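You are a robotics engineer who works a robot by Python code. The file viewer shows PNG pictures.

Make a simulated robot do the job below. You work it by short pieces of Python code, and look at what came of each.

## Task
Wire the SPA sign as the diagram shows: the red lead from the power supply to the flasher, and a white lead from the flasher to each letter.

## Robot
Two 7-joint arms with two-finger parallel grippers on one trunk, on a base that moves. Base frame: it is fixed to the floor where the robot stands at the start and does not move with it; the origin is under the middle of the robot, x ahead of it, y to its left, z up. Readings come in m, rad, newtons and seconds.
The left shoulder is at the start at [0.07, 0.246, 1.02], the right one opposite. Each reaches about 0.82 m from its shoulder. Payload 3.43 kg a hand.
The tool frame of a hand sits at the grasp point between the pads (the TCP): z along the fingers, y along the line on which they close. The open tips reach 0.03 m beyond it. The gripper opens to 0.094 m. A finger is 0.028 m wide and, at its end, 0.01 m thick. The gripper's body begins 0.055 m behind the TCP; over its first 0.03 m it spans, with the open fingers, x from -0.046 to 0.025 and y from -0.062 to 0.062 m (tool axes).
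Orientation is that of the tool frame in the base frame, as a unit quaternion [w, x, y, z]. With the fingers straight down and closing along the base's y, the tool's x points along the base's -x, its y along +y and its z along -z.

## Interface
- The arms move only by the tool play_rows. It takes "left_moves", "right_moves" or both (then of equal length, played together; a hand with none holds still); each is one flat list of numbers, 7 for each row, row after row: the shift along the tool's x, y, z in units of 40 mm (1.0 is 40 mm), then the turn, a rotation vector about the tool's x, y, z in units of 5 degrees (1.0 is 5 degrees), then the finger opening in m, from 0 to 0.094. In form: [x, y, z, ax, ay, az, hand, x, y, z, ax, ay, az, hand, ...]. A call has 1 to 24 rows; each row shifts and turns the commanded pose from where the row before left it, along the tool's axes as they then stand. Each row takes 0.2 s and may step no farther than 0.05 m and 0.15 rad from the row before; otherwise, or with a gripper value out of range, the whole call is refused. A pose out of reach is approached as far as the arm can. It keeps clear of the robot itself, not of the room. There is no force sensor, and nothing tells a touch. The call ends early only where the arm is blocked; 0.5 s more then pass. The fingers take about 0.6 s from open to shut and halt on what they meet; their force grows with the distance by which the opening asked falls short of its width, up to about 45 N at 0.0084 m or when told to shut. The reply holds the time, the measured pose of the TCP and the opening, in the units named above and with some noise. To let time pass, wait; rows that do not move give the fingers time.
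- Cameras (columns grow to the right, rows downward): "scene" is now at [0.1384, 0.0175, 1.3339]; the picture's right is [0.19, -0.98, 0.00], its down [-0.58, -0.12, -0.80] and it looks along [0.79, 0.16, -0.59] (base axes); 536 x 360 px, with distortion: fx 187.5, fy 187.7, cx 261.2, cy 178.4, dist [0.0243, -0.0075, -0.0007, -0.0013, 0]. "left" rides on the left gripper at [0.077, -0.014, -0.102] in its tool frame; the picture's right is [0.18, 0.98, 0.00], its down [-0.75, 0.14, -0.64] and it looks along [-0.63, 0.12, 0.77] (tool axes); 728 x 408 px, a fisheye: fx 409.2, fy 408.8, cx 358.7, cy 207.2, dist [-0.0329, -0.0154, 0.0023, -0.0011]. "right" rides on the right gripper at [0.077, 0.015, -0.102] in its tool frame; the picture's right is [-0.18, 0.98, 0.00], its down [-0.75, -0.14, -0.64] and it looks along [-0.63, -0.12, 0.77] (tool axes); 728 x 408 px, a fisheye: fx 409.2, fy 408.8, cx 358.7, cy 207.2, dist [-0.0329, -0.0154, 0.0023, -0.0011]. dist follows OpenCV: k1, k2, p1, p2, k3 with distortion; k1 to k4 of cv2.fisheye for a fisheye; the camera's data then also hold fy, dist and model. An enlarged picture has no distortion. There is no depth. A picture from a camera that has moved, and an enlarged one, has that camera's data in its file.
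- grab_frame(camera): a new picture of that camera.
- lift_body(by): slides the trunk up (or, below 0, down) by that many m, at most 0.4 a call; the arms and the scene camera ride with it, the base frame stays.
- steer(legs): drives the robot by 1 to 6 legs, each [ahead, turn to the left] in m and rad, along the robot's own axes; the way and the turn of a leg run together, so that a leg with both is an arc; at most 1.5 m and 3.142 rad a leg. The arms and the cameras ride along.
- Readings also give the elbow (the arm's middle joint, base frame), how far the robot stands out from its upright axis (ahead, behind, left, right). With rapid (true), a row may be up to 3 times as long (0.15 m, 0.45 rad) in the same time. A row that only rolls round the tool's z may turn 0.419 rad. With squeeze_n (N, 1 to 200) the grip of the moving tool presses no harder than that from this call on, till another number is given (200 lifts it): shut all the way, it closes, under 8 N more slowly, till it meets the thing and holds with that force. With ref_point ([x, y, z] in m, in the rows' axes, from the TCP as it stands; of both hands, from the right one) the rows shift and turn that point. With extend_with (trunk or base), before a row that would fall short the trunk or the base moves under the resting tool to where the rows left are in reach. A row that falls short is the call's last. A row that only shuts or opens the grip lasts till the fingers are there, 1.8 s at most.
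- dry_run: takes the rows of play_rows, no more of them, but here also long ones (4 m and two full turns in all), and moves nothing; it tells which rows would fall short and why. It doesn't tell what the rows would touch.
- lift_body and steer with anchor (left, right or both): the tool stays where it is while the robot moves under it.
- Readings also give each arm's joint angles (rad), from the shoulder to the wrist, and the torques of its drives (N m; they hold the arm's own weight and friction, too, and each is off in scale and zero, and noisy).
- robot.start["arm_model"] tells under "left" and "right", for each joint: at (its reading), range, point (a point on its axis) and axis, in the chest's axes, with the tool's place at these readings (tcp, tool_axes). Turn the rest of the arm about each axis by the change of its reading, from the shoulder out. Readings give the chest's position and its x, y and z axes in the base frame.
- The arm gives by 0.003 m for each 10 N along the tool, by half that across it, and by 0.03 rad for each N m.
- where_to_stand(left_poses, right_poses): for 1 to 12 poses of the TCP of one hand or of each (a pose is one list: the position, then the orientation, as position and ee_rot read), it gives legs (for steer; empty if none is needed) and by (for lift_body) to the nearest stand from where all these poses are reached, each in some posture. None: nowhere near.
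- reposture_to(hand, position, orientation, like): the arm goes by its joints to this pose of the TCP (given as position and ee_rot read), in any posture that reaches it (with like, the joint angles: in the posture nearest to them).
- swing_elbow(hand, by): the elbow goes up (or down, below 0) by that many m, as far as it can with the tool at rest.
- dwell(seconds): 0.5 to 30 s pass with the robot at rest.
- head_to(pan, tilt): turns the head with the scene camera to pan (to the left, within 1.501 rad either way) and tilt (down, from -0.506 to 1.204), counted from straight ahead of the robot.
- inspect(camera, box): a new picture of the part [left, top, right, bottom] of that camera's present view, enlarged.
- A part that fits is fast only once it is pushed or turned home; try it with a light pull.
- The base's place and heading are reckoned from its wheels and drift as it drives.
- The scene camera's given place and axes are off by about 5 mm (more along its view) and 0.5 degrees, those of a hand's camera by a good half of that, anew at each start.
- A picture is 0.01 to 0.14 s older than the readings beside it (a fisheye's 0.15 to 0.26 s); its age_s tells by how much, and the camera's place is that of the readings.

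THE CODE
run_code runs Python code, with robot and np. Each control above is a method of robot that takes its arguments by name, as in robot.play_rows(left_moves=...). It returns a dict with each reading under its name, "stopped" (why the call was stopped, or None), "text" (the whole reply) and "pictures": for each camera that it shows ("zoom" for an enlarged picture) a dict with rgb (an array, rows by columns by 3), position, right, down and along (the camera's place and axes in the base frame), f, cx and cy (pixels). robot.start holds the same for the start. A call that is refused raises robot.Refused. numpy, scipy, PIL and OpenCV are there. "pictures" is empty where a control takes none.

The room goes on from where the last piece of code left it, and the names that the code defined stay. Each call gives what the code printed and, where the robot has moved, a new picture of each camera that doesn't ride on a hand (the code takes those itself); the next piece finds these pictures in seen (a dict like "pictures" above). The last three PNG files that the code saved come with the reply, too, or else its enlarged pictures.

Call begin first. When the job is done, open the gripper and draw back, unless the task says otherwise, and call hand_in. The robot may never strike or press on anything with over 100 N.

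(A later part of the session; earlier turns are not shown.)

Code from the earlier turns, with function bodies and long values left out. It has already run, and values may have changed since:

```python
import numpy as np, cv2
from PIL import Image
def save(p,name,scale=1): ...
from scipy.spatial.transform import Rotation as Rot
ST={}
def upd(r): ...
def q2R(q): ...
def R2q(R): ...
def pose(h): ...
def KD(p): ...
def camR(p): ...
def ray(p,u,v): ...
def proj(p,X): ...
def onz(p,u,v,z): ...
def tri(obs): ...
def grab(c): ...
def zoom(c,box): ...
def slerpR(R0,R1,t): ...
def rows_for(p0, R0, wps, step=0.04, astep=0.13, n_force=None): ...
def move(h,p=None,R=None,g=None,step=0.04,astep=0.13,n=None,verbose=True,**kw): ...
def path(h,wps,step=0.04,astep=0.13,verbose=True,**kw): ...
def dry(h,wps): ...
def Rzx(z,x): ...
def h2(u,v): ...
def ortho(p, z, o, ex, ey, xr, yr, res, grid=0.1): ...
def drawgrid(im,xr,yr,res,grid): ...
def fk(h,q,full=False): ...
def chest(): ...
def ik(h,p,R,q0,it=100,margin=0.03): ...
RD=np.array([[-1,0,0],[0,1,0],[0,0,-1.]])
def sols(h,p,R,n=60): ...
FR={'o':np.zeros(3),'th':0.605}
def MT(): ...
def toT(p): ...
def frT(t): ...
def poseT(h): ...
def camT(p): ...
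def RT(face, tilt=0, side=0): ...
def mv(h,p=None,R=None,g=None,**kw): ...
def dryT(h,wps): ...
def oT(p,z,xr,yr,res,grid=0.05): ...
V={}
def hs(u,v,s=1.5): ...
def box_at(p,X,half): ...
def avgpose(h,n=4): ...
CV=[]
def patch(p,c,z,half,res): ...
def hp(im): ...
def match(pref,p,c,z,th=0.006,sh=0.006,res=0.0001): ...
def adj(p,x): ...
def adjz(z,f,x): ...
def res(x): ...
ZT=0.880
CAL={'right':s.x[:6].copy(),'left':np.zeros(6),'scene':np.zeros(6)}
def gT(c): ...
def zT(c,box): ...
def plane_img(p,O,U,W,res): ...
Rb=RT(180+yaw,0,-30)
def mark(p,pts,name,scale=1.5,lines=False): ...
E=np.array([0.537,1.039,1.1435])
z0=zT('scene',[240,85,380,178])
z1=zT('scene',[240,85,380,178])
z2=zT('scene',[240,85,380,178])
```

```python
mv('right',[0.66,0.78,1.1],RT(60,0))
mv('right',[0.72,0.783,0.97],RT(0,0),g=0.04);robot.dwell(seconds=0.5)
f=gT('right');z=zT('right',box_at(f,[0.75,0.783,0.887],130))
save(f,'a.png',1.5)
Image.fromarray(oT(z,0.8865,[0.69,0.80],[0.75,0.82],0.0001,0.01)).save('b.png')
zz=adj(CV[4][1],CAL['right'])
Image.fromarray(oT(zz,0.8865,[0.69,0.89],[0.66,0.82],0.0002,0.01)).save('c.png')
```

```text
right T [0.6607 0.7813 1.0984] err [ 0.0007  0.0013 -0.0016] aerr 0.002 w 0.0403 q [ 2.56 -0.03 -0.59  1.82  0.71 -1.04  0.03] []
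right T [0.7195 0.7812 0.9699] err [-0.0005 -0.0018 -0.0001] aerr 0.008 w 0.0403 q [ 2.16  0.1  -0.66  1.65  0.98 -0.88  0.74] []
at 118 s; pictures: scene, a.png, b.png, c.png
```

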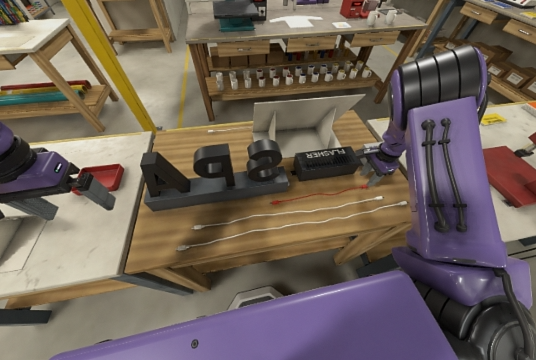

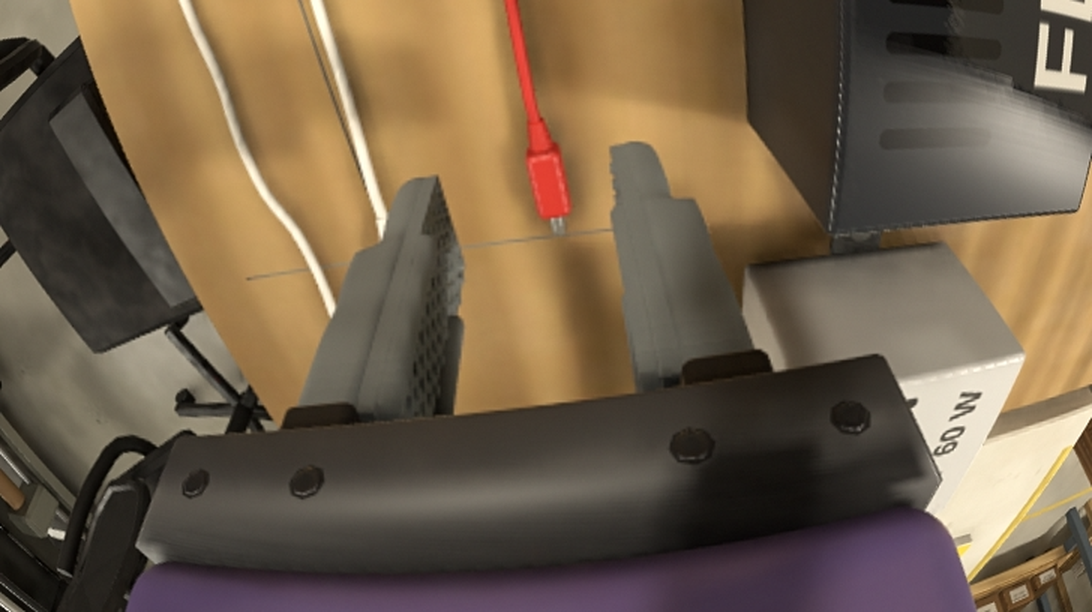

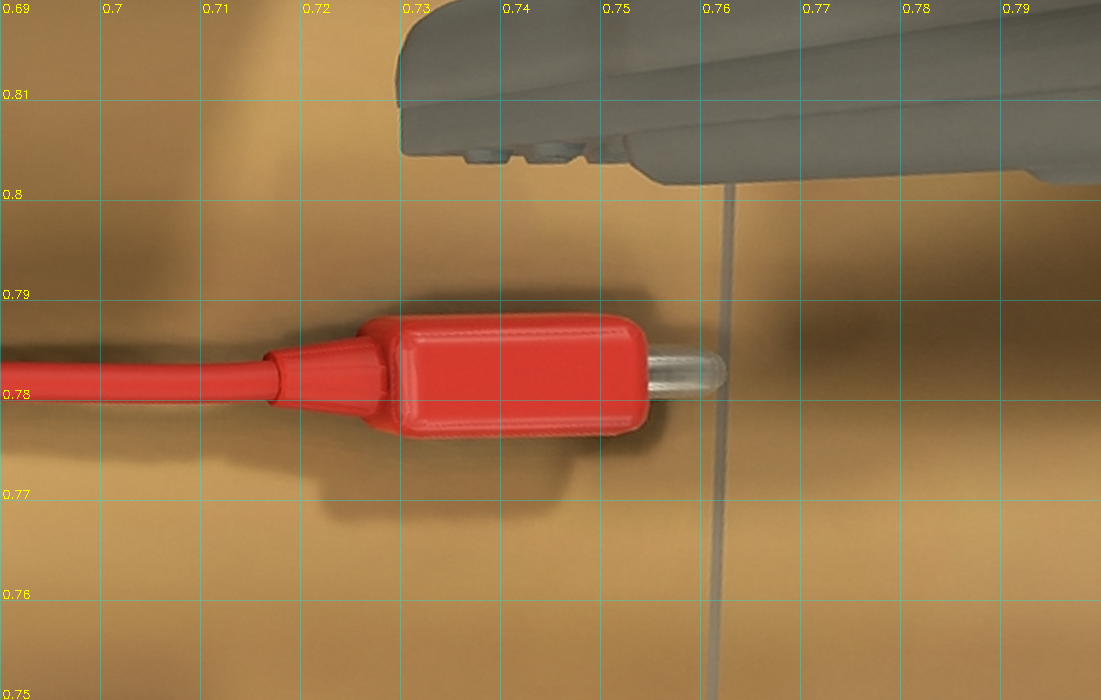

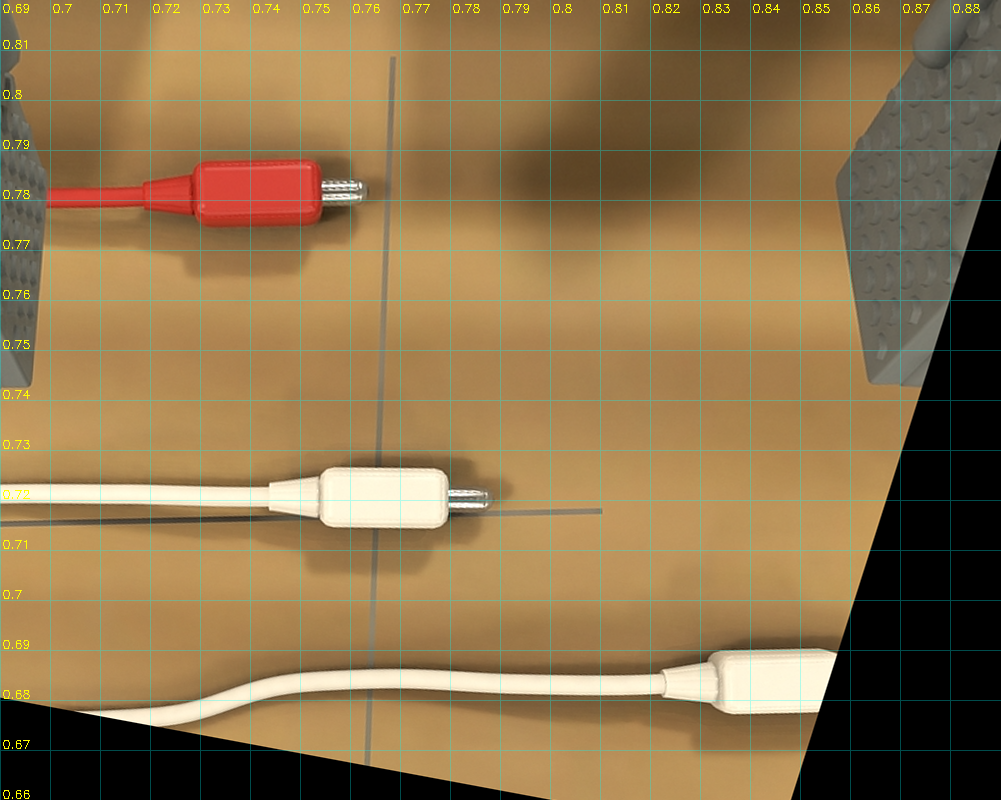

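```python
def fine(h,p,R,tol=0.0006,atol=0.004,n=3,**kw):
    for i in range(n):
        pp,RR=poseT(h)
        if np.linalg.norm(pp-p)<tol and np.linalg.norm(Rot.from_matrix(RR.T@R).as_rotvec())<atol: break
        mv(h,p,R,verbose=False,**kw)
    pp,RR=poseT(h);print(h,'fine',pp,(pp-p).round(4),Rot.from_matrix(RR@R.T).as_rotvec().round(3))
mv('right',[0.739,0.782,0.93],RT(0),g=0.04)
mv('right',[0.739,0.782,0.9125],RT(0),n=3)
mv('right',g=0.0,squeeze_n=25)
f0=gT('right');z0=zT('right',[250,60,480,290])
mv('right',[0.72,0.79,1.02],RT(10),step=0.02);robot.dwell(seconds=0.5)
f=gT('right');save(f,'a.png',1.5);save(z0,'b.png')
z=zT('scene',[240,120,420,240]);save(z,'c.png',2)
```

```text
right T [0.7383 0.7843 0.9304] err [-0.0007  0.0023  0.0004] aerr 0.01 w 0.0403 q [ 2.04  0.18 -0.64  1.55  1.01 -0.83  0.69] []
right T [0.7403 0.7812 0.9128] err [ 0.0013 -0.0008  0.0003] aerr 0.003 w 0.0403 q [ 2.    0.21 -0.62  1.52  1.01 -0.81  0.66] []
right T [0.7404 0.7814 0.9138] err None aerr None w 0.0113 q [ 2.    0.21 -0.62  1.52  1.01 -0.81  0.67] []
right T [0.7203 0.7888 1.0185] err [ 0.0003 -0.0012 -0.0015] aerr 0.002 w 0.0113 q [ 2.26  0.06 -0.7   1.66  0.94 -0.98  0.65] []
at 125 s; pictures: scene, a.png, b.png, c.png
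```

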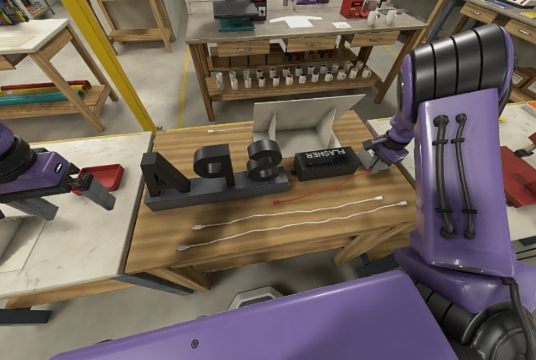

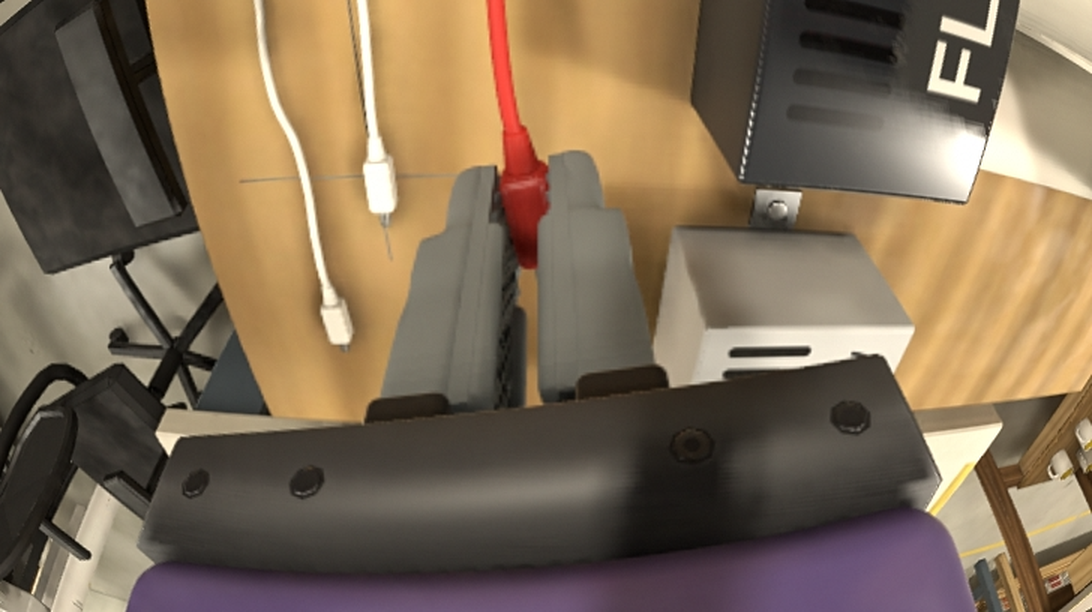

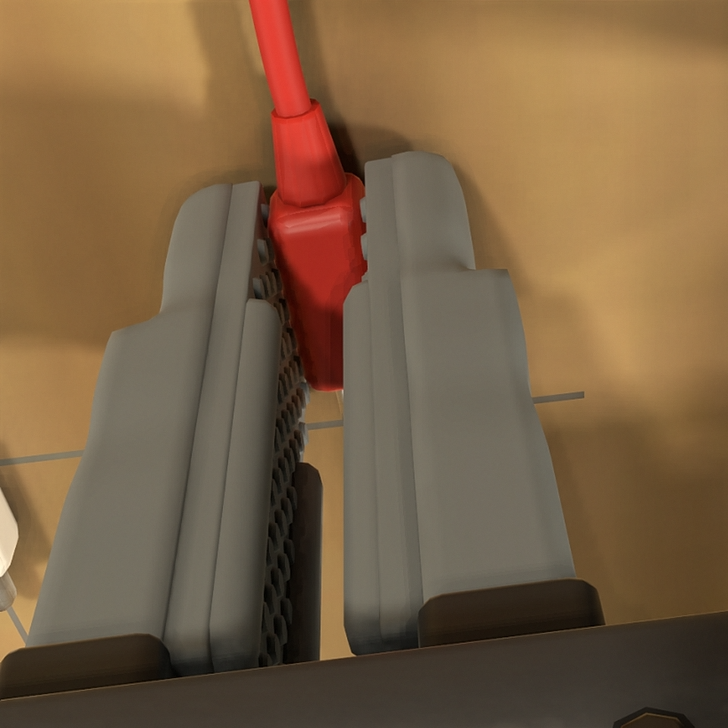

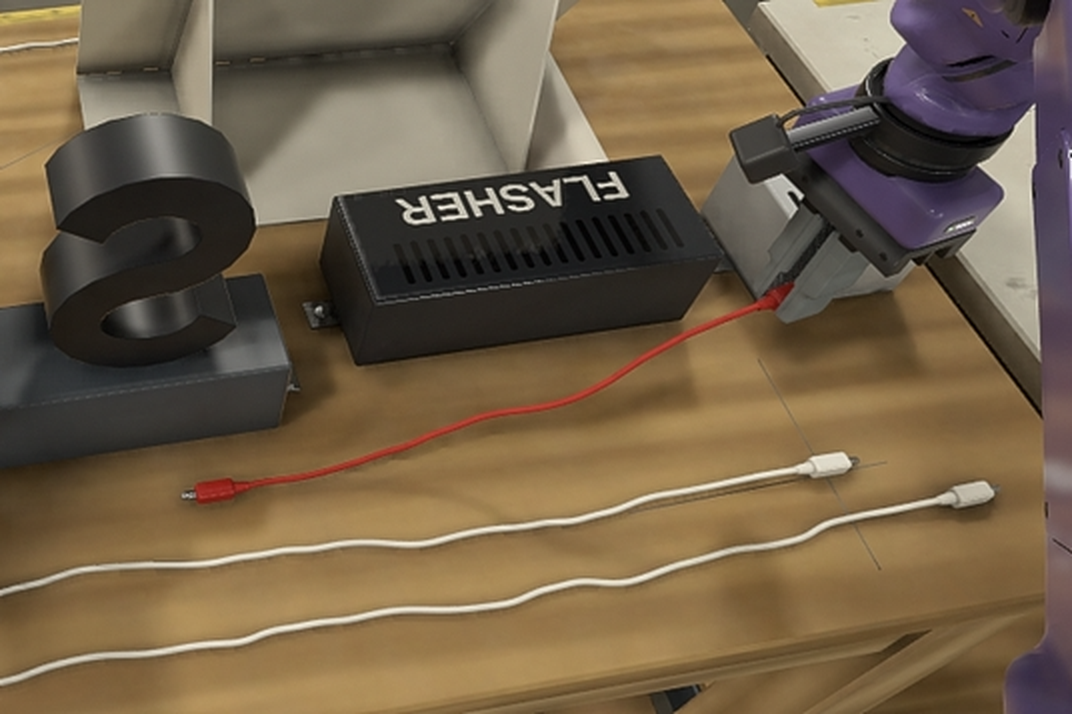

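```python
wp=[([0.66,0.86,1.02],RT(25)),([0.625,0.925,1.02],RT(30)),([0.625,0.925,0.989],RT(30))]
print(dryT('right',wp))
for P,R in wp: mv('right',P,R,step=0.02)
f=gT('right');save(f,'a.png',1.5)
z=zT('scene',[220,110,420,243]);save(z,'c.png',2)
```

```text
every row is in reach
right T [0.6577 0.8607 1.0197] err [-0.0023  0.0007 -0.0003] aerr 0.01 w 0.0113 q [ 2.19 -0.01 -0.58  1.47  0.88 -1.06  0.67] []
right T [0.6259 0.9244 1.0212] err [ 0.0009 -0.0006  0.0012] aerr 0.002 w 0.0113 q [ 2.05 -0.02 -0.55  1.18  0.92 -1.21  0.81] []
right T [0.6246 0.9245 0.9895] err [-0.0004 -0.0005  0.0005] aerr 0.005 w 0.0113 q [ 1.99 -0.   -0.53  1.15  0.91 -1.15  0.79] []
at 129 s; pictures: scene, a.png, c.png
```

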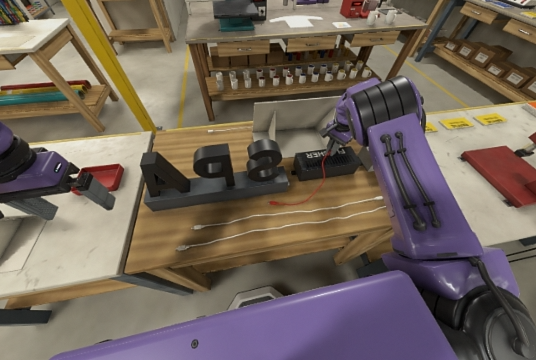

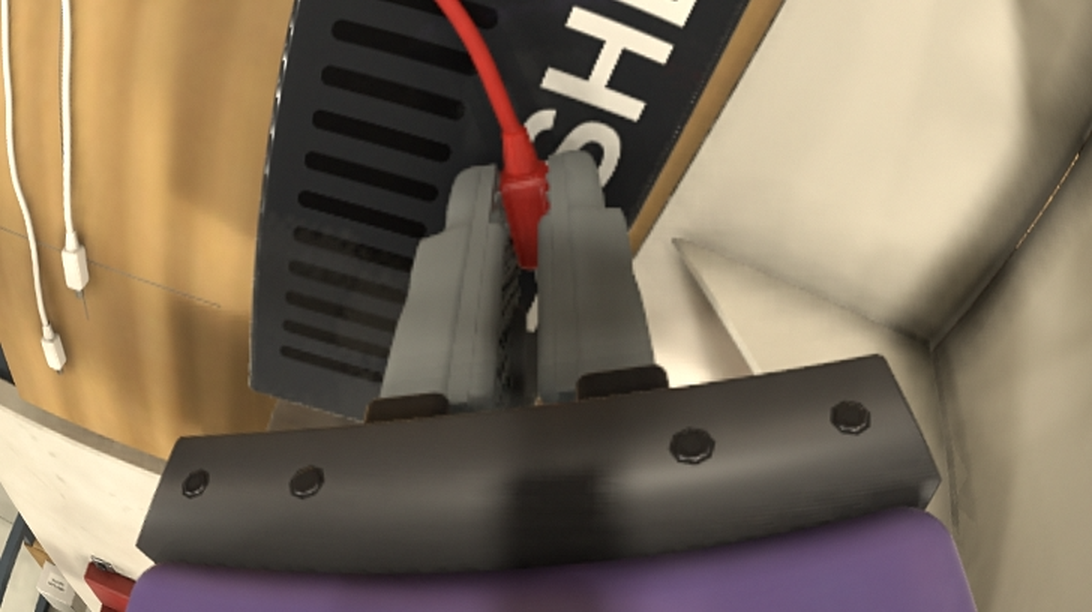

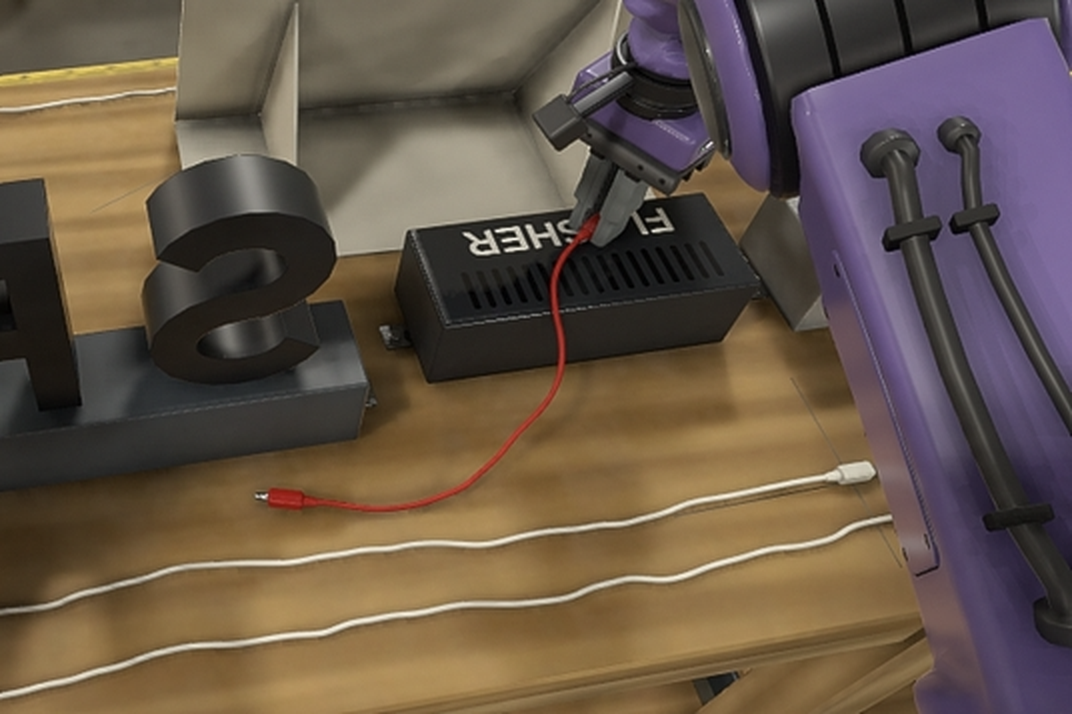

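```python
mv('right',[0.62,0.933,0.9885],RT(55),step=0.02)
mv('right',g=0.018);mv('right',g=0.035)
mv('right',[0.62,0.915,1.07],RT(55),step=0.02);robot.dwell(seconds=1.5)
f=gT('right');save(f,'a.png',1.5)
z=zT('scene',[220,110,420,243]);save(z,'c.png',2)
```

```text
right T [0.6218 0.9338 0.9874] err [ 0.0018  0.0008 -0.0011] aerr 0.006 w 0.0113 q [ 1.98  0.04 -0.46  1.09  0.82 -1.16  0.42] []
right T [0.6217 0.9341 0.9874] err None aerr None w 0.0183 q [ 1.98  0.04 -0.46  1.09  0.82 -1.16  0.42] []
right T [0.6216 0.9343 0.9872] err None aerr None w 0.035 q [ 1.98  0.04 -0.46  1.09  0.82 -1.16  0.42] []
right T [0.6188 0.9159 1.07  ] err [-0.0012  0.0009  0.    ] aerr 0.004 w 0.035 q [ 2.19 -0.02 -0.5   1.25  0.83 -1.26  0.43] []
at 134 s; pictures: scene, a.png, c.png
```

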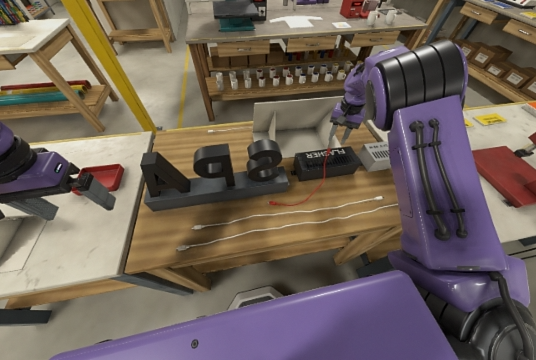

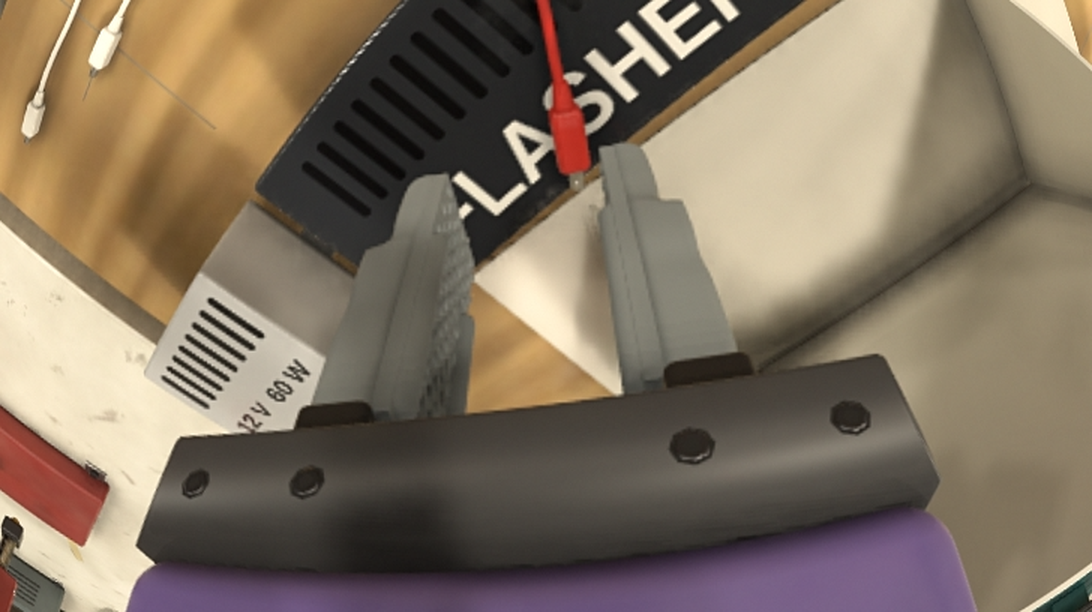

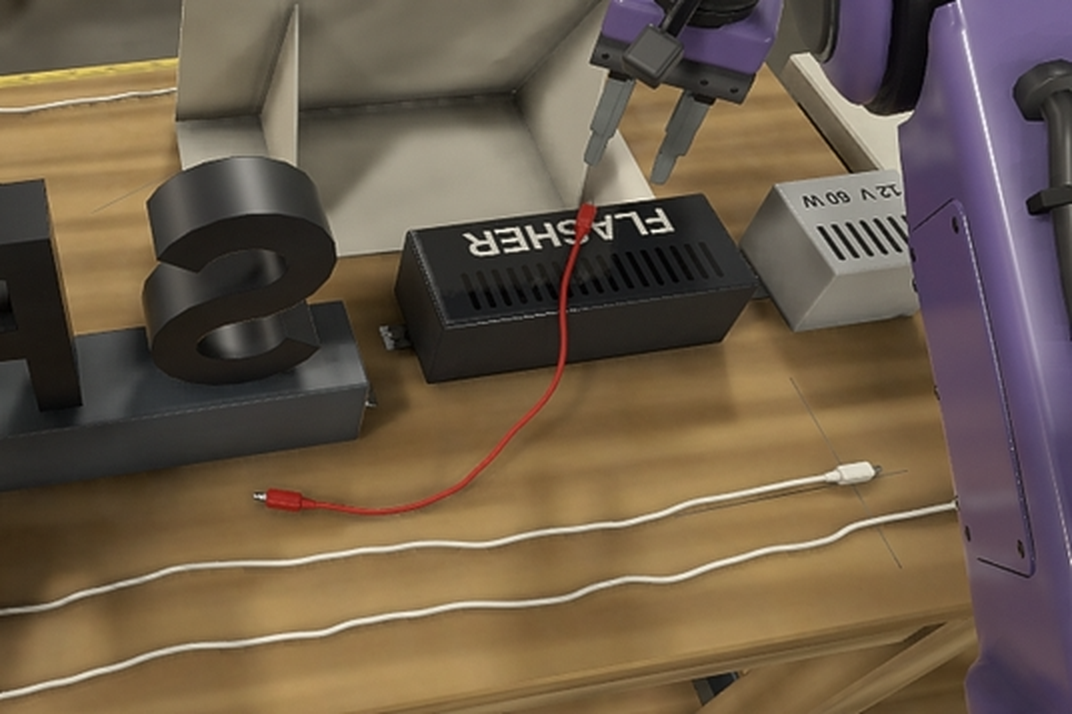

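```python
mv('right',[0.70,0.80,1.07],RT(30),step=0.03)
mv('right',[0.7645,0.7205,0.96],RT(0),g=0.035,step=0.03)
mv('right',[0.7645,0.7205,0.925],RT(0),step=0.02)
mv('right',[0.7645,0.7205,0.9125],RT(0),n=3)
f=gT('right');save(f,'a.png',1.5)
mv('right',g=0.0,squeeze_n=25)
assert 0.008<ST['right_gripper_width']<0.014
for P,R in [([0.74,0.74,1.0],RT(10)),([0.72,0.84,1.02],RT(40)),([0.705,0.933,1.02],RT(60)),([0.705,0.933,0.9885],RT(60))]: mv('right',P,R,step=0.02)
f=gT('right');save(f,'b.png',1.5)
z=zT('scene',[170,100,420,267]);save(z,'c.png',2)
```

```text
right T [0.701  0.7991 1.0705] err [ 0.001  -0.0009  0.0005] aerr 0.006 w 0.035 q [ 2.38  0.01 -0.69  1.66  0.86 -1.08  0.44] []
right T [0.7648 0.7197 0.9615] err [ 0.0003 -0.0008  0.0015] aerr 0.006 w 0.035 q [ 2.2   0.23 -0.74  1.74  1.   -0.8   0.49] []
right T [0.7634 0.7217 0.9241] err [-0.0011  0.0012 -0.0009] aerr 0.008 w 0.035 q [ 2.12  0.27 -0.68  1.7   1.   -0.72  0.46] []
right T [0.7661 0.7223 0.9122] err [ 0.0016  0.0018 -0.0003] aerr 0.007 w 0.035 q [ 2.09  0.3  -0.66  1.67  1.01 -0.72  0.46] []
right T [0.7656 0.7212 0.9128] err None aerr None w 0.0111 q [ 2.09  0.3  -0.66  1.67  1.01 -0.71  0.46] []
right T [0.741  0.7406 0.998 ] err [ 0.001   0.0006 -0.002 ] aerr 0.003 w 0.0111 q [ 2.29  0.13 -0.73  1.78  0.93 -0.86  0.46] []
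right T [0.7177 0.8387 1.0218] err [-0.0023 -0.0013  0.0018] aerr 0.002 w 0.0111 q [ 2.21  0.14 -0.61  1.44  0.8  -1.04  0.34] []
right T [0.7053 0.9354 1.0205] err [0.0003 0.0024 0.0005] aerr 0.006 w 0.0111 q [ 1.95  0.23 -0.49  0.88  0.78 -1.33  0.33] []
right T [0.706  0.9318 0.9871] err [ 0.001  -0.0012 -0.0014] aerr 0.011 w 0.0111 q [ 1.9   0.24 -0.47  0.88  0.78 -1.26  0.29] []
at 147 s; pictures: scene, a.png, b.png, c.png
```

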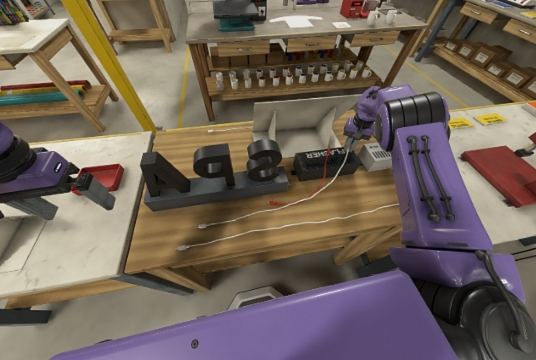

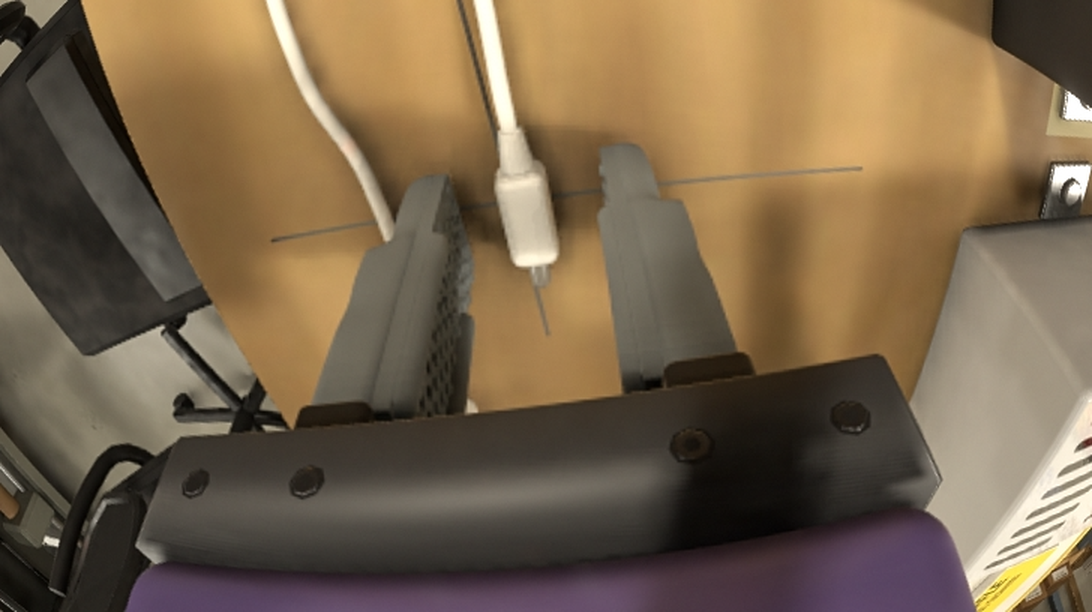

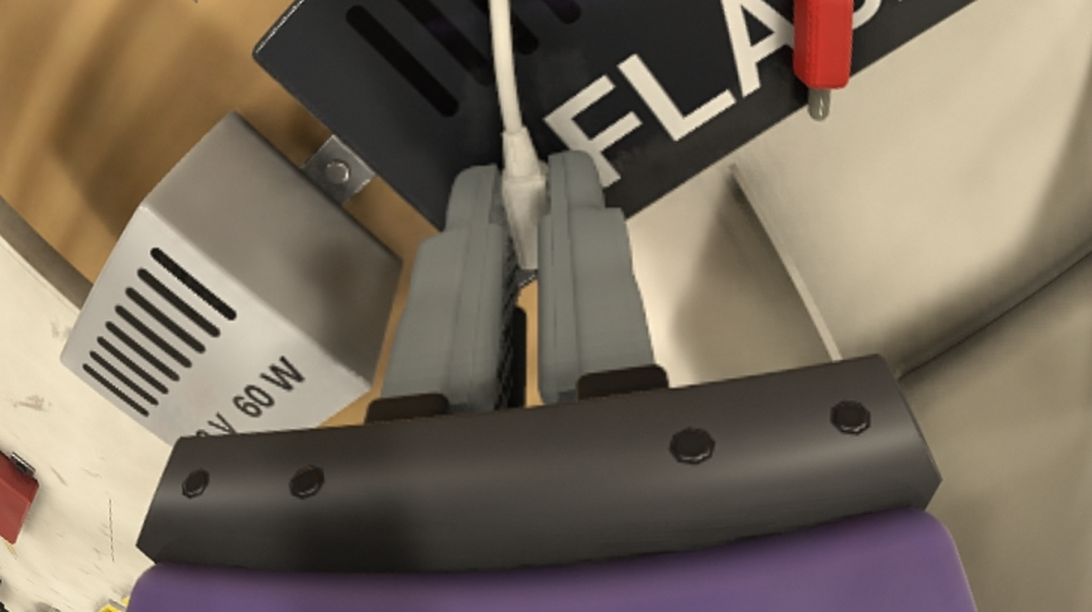

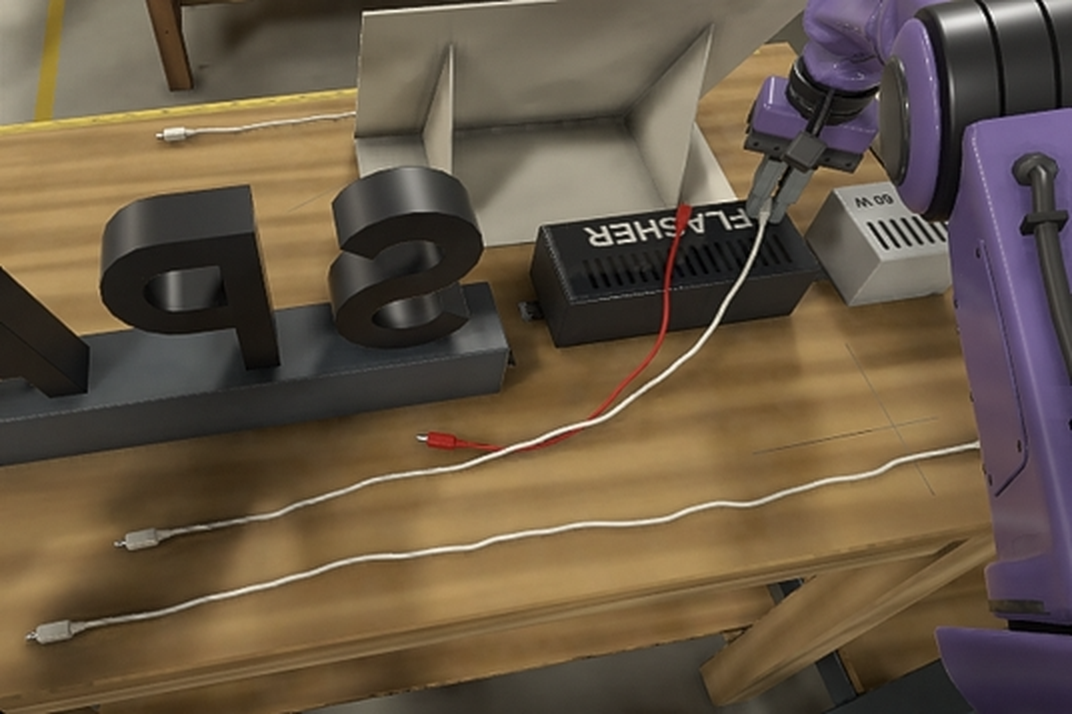

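```python
for P,R in [([0.705,0.92,1.03],RT(55)),([0.80,0.78,1.03],RT(15)),([0.835,0.72,1.01],RT(0)),([0.76,0.78,1.01],RT(35)),([0.715,0.87,1.01],RT(65)),([0.705,0.935,1.0],RT(75)),([0.705,0.933,0.9885],RT(75))]: mv('right',P,R,step=0.02)
z=zT('scene',[170,100,420,267]);save(z,'c.png',2)
```

```text
right T [0.7043 0.9206 1.0298] err [-0.0007  0.0006 -0.0002] aerr 0.004 w 0.0111 q [ 2.03  0.18 -0.54  1.02  0.81 -1.28  0.35] []
right T [0.7993 0.7792 1.0315] err [-0.0007 -0.0008  0.0015] aerr 0.008 w 0.0111 q [ 2.23  0.26 -0.77  1.46  0.87 -1.08  0.55] []
right T [0.835  0.7186 1.0089] err [ 0.     -0.0014 -0.0011] aerr 0.006 w 0.0111 q [ 2.25  0.34 -0.85  1.54  0.9  -1.    0.59] []
right T [0.7594 0.7819 1.0097] err [-0.0006  0.0019 -0.0003] aerr 0.005 w 0.0111 q [ 2.26  0.22 -0.68  1.57  0.79 -0.95  0.23] []
right T [0.7156 0.8688 1.0097] err [ 0.0006 -0.0012 -0.0003] aerr 0.003 w 0.0111 q [ 2.14  0.2  -0.52  1.29  0.71 -1.08  0.02] []
right T [0.7049 0.9343 0.9988] err [-0.0001 -0.0007 -0.0012] aerr 0.001 w 0.0111 q [ 1.92  0.26 -0.42  0.87  0.71 -1.28  0.08] []
right T [0.7052 0.9341 0.9885] err [0.0002 0.0011 0.    ] aerr 0.002 w 0.0111 q [ 1.91  0.26 -0.42  0.87  0.7  -1.26  0.06] []
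at 157 s; pictures: scene, c.png
```

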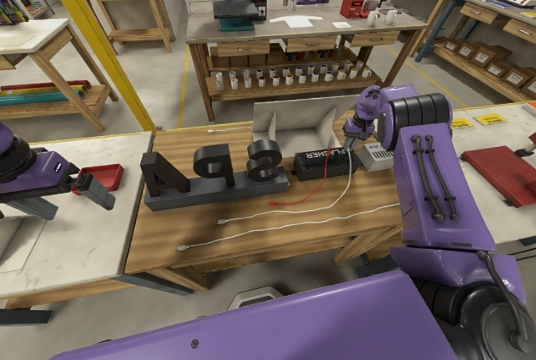

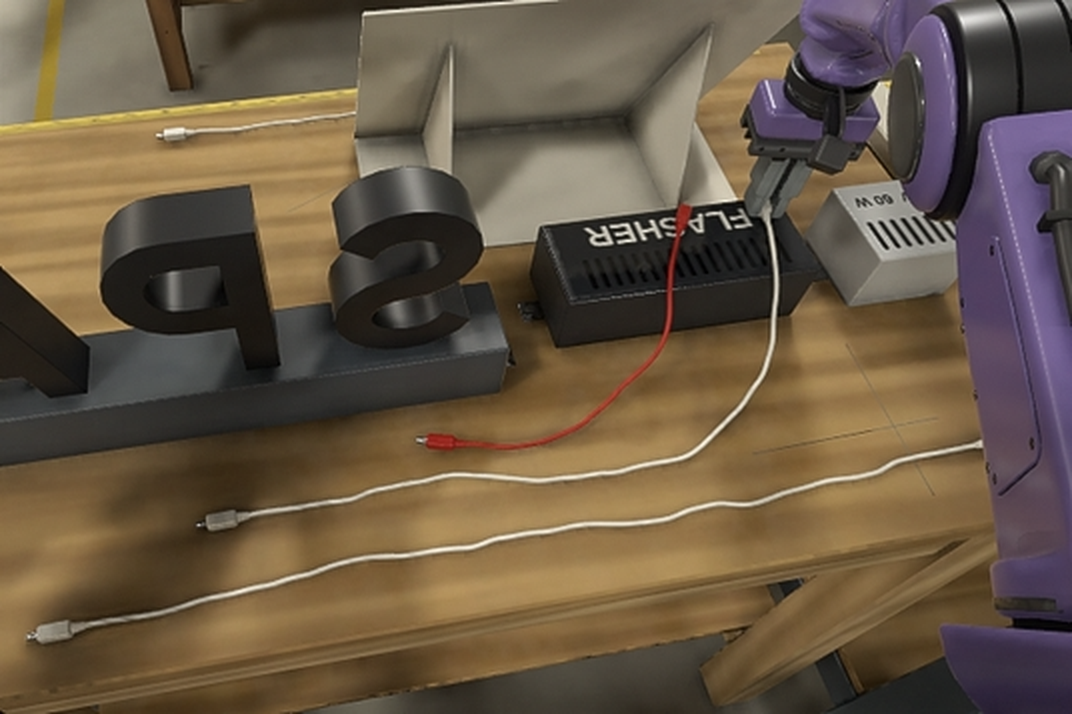

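```python
mv('right',g=0.018);mv('right',g=0.035)
mv('right',[0.705,0.92,1.06],RT(75),step=0.02)
mv('right',[0.80,0.72,1.05],RT(10,10),step=0.03)
def gpose(c,face,tilt,zs=ZT,back=0.002,clear=0.002):
    # TCP for a plug whose body centre is at c (x,y), lying on a surface at zs
    t=np.radians(tilt);d=np.array([np.cos(np.radians(face)),np.sin(np.radians(face))])
    z=zs+clear+0.03*np.cos(t)+0.008*abs(np.sin(t))
    off=(z-zs-0.006)*np.tan(t)+back
    return np.array([*(np.array(c[:2])-off*d),z]),RT(face,tilt)
P,R=gpose([0.8445,0.684],0,20)
mv('right',P+[0,0,0.03],R,step=0.03)
mv('right',P,R,n=4)
f=gT('right');save(f,'a.png',1.5)
mv('right',g=0.0,squeeze_n=25)
z=zT('right',[250,60,480,290]);save(z,'b.png')
wp=[([0.86,0.685,0.98],RT(0,20)),([0.96,0.69,1.01],RT(0,20)),([0.90,0.77,1.01],RT(35,20)),([0.85,0.86,1.01],RT(65,20)),([0.845,0.92,1.0],RT(75,20)),([0.845,0.92,0.989],RT(75,20))]
print(dryT('right',wp))
```

```text
right T [0.7054 0.9342 0.9894] err None aerr None w 0.0181 q [ 1.91  0.26 -0.42  0.87  0.7  -1.26  0.06] []
right T [0.7054 0.9343 0.9892] err None aerr None w 0.0351 q [ 1.9   0.26 -0.42  0.86  0.7  -1.26  0.06] []
right T [0.7039 0.9204 1.0617] err [-0.0011  0.0004  0.0017] aerr 0.002 w 0.0351 q [ 2.12  0.23 -0.46  1.02  0.67 -1.32  0.08] []
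right T [0.8029 0.7204 1.0508] err [0.0029 0.0004 0.0008] aerr 0.006 w 0.0351 q [ 2.38  0.13 -0.86  1.8   0.82 -0.77  0.41] []
right T [0.8326 0.6817 0.9411] err [-0.0001 -0.0023 -0.0018] aerr 0.006 w 0.0351 q [ 2.14  0.26 -0.75  1.81  0.91 -0.32  0.29] []
right T [0.8306 0.6841 0.9155] err [-0.0021  0.0001  0.0026] aerr 0.004 w 0.0351 q [ 2.08  0.3  -0.7   1.77  0.91 -0.28  0.28] []
right T [0.8303 0.6837 0.9152] err None aerr None w 0.0109 q [ 2.08  0.3  -0.7   1.77  0.91 -0.26  0.27] []
every row is in reach
at 167 s; pictures: scene, a.png, b.png
```

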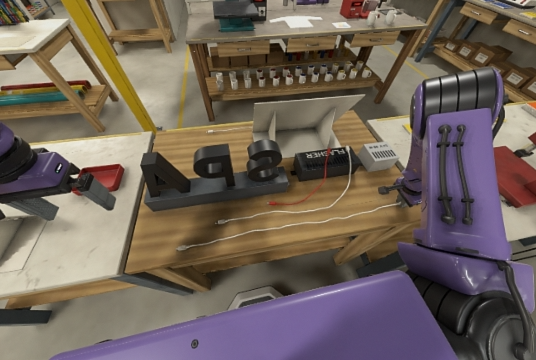

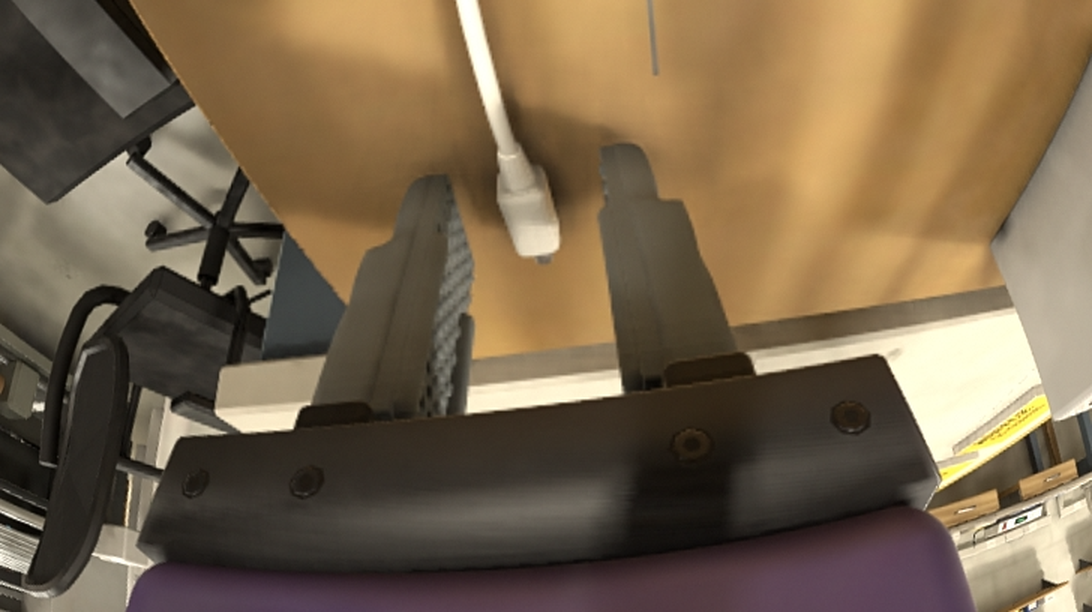

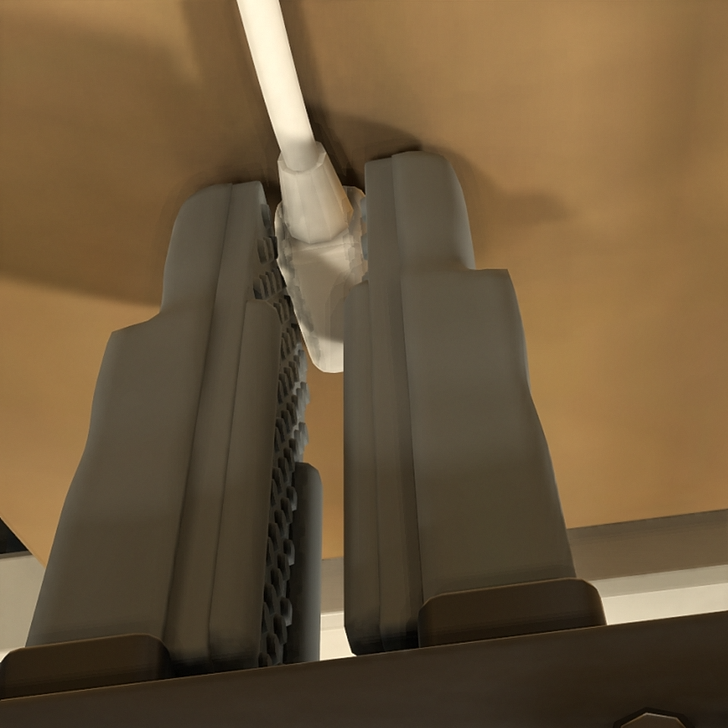

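```python
for P,R in wp[:-1]: mv('right',P,R,step=0.02)
mv('right',[0.845,0.92,0.991],RT(75,20),n=3)
f=gT('right');save(f,'a.png',1.5)
```

```text
right T [0.8608 0.6859 0.9798] err [ 0.0008  0.0009 -0.0002] aerr 0.005 w 0.0109 q [ 2.18  0.25 -0.84  1.76  0.88 -0.45  0.34] []
right T [0.961  0.69   1.0087] err [ 0.001  -0.     -0.0013] aerr 0.009 w 0.0109 q [ 2.12  0.47 -0.95  1.37  0.83 -0.72  0.45] []
right T [0.9001 0.7695 1.0109] err [ 0.0001 -0.0005  0.0009] aerr 0.009 w 0.0109 q [ 2.27  0.45 -0.76  1.46  0.73 -0.56 -0.12] []
right T [0.85   0.8607 1.0086] err [ 0.      0.0007 -0.0014] aerr 0.008 w 0.0109 q [ 2.22  0.51 -0.54  1.25  0.61 -0.67 -0.39] []
right T [0.8453 0.9194 1.0019] err [ 0.0003 -0.0006  0.0019] aerr 0.003 w 0.0109 q [ 2.    0.56 -0.38  0.91  0.61 -0.85 -0.38] []
right T [0.8437 0.9209 0.9891] err [-0.0013  0.0009 -0.0019] aerr 0.003 w 0.0109 q [ 1.97  0.56 -0.37  0.89  0.61 -0.84 -0.39] []
at 176 s; pictures: scene, a.png
```

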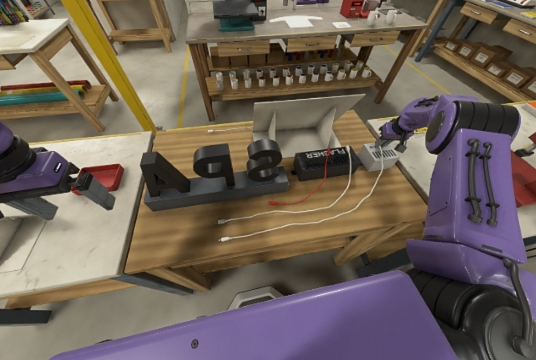

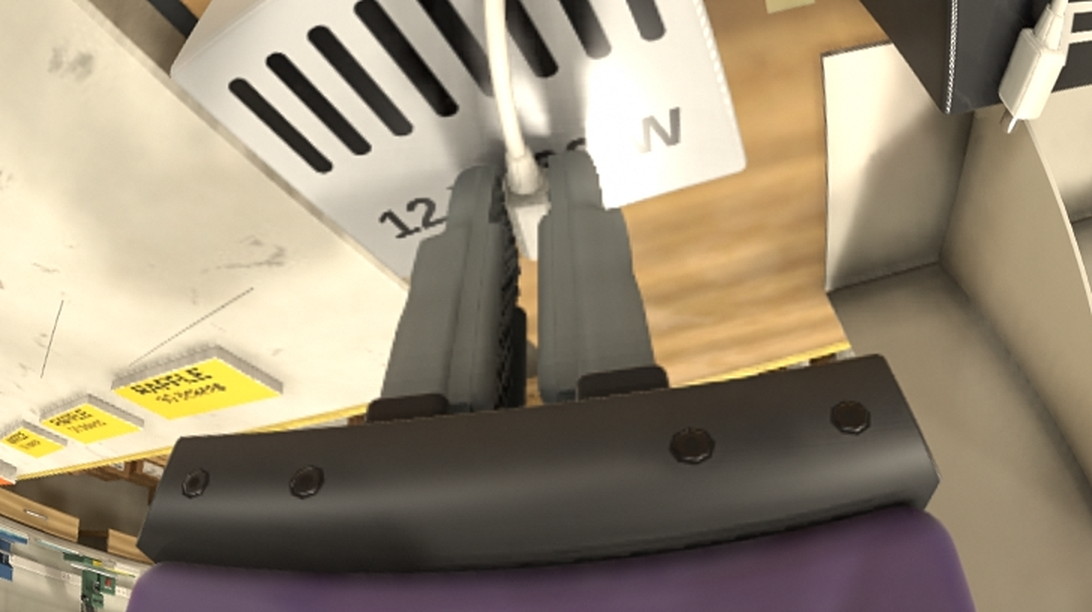

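```python
mv('right',g=0.018);mv('right',g=0.035)
mv('right',[0.83,0.89,1.08],RT(75,15),step=0.02)
mv('right',[0.72,0.85,1.15],RT(90,0),g=0.094,step=0.03);robot.dwell(seconds=3)
f=gT('right');save(f,'a.png',1.5)
mv('right',[0.52,0.70,1.25],RT(90,0))
z=zT('scene',[170,100,420,267]);save(z,'c.png',2)
print(ST['stands out'])
```

```text
right T [0.8437 0.9212 0.989 ] err None aerr None w 0.018 q [ 1.97  0.56 -0.37  0.89  0.61 -0.84 -0.39] []
right T [0.8438 0.9213 0.9888] err None aerr None w 0.0351 q [ 1.97  0.56 -0.37  0.89  0.61 -0.84 -0.39] []
right T [0.8298 0.8888 1.0817] err [-0.0002 -0.0012  0.0017] aerr 0.011 w 0.0351 q [ 2.26  0.47 -0.52  1.1   0.58 -1.01 -0.3 ] []
right T [0.7191 0.8491 1.1488] err [-0.0009 -0.0009 -0.0012] aerr 0.009 w 0.0941 q [ 2.48  0.22 -0.52  1.35  0.55 -1.32 -0.22] []
right T [0.5185 0.7014 1.249 ] err [-0.0015  0.0014 -0.001 ] aerr 0.008 w 0.0941 q [ 2.61  1.27  1.05  2.11 -0.23 -2.33  1.7 ] []
[0.428, 0.272, 0.595, 0.588]
at 188 s; pictures: scene, a.png, c.png
```

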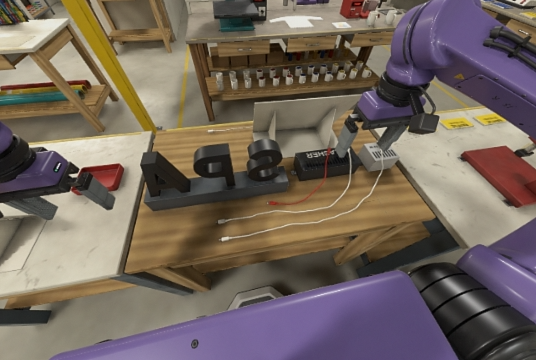

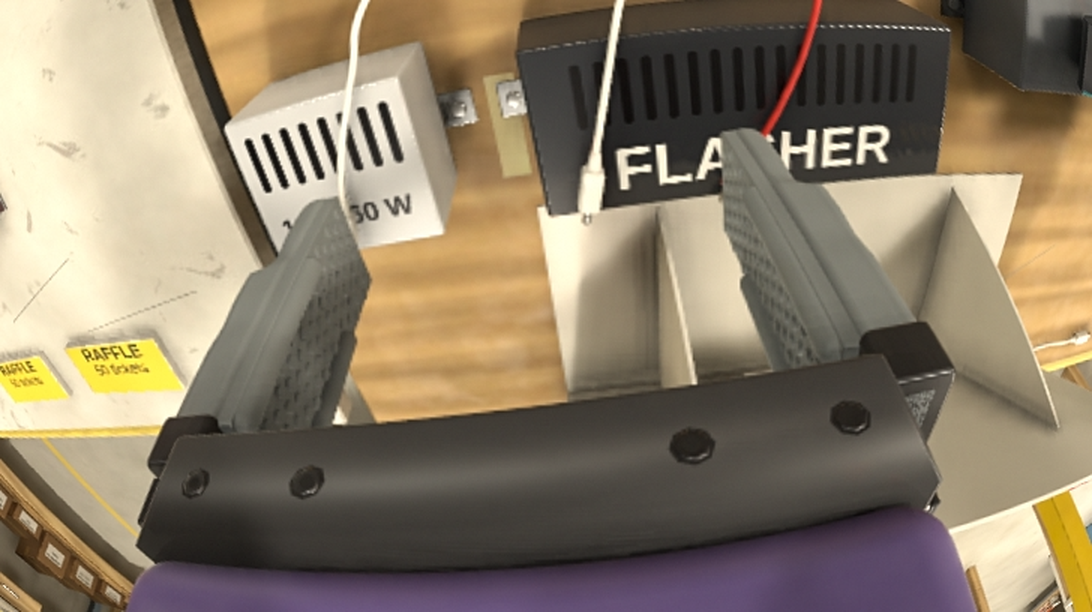

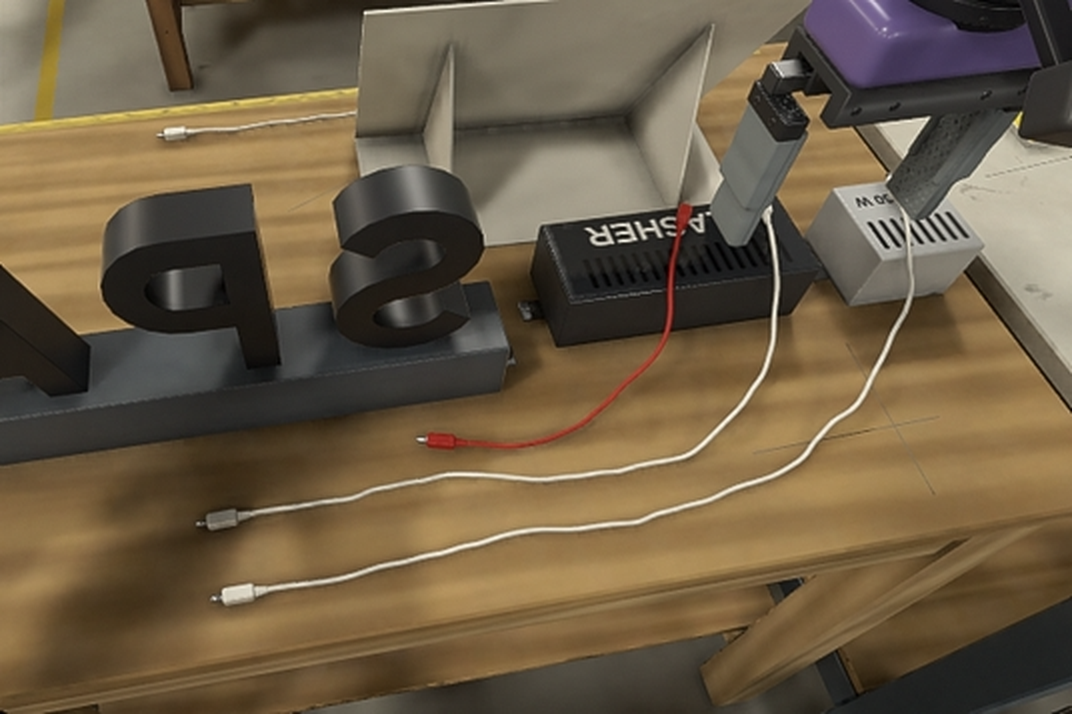

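```python
REF=f
def body2T(p,R=None):
    x,y,th=ST['robot x, y, heading'];Rz=Rot.from_euler('z',th).as_matrix()
    P=toT(Rz@np.array(p,float)+[x,y,0]);return P if R is None else (P,MT().T@Rz@R)
def robT():
    x,y,th=ST['robot x, y, heading'];p=toT([x,y,0]);return np.array([p[0],p[1],np.degrees(th-FR['th'])+90])
r=upd(robot.steer(legs=[[-0.12,0]]));print(r['stopped'],robT())
for h,sg in [('right',-1),('left',1)]:
    P,R=body2T([0.42,0.2*sg,1.2],RD);mv(h,P,R)
    r=upd(robot.swing_elbow(hand=h,by=0.12));print(r['stopped'],ST[h+'_elbow'],np.round(ST[h+'_joint angles'],2))
print(ST['stands out'])
upd(robot.head_to(pan=1.45,tilt=0.6));s=gT('scene');save(s,'a.png',2)
```

```text
None [ 0.2279  0.2048 90.573 ]
right T [0.4246 0.6279 1.2006] err [0.0009 0.0012 0.0006] aerr 0.006 w 0.0941 q [ 2.35  0.94  1.13  2.02 -0.47 -1.92  1.61] []
None [0.6489, -0.2951, 1.4864] [ 2.89  0.53  0.46  2.02 -0.23 -1.41  1.06]
left T [0.023  0.6233 1.2005] err [-0.0008  0.0005  0.0005] aerr 0.006 w 0.0941 q [ 2.29  0.95  1.2   2.02 -0.47 -1.96  1.64] []
None [0.2016, 0.3447, 1.4795] [ 2.85  0.59  0.52  2.02 -0.27 -1.46  1.12]
[0.483, 0.272, 0.472, 0.457]
at 198 s; pictures: scene, a.png
```

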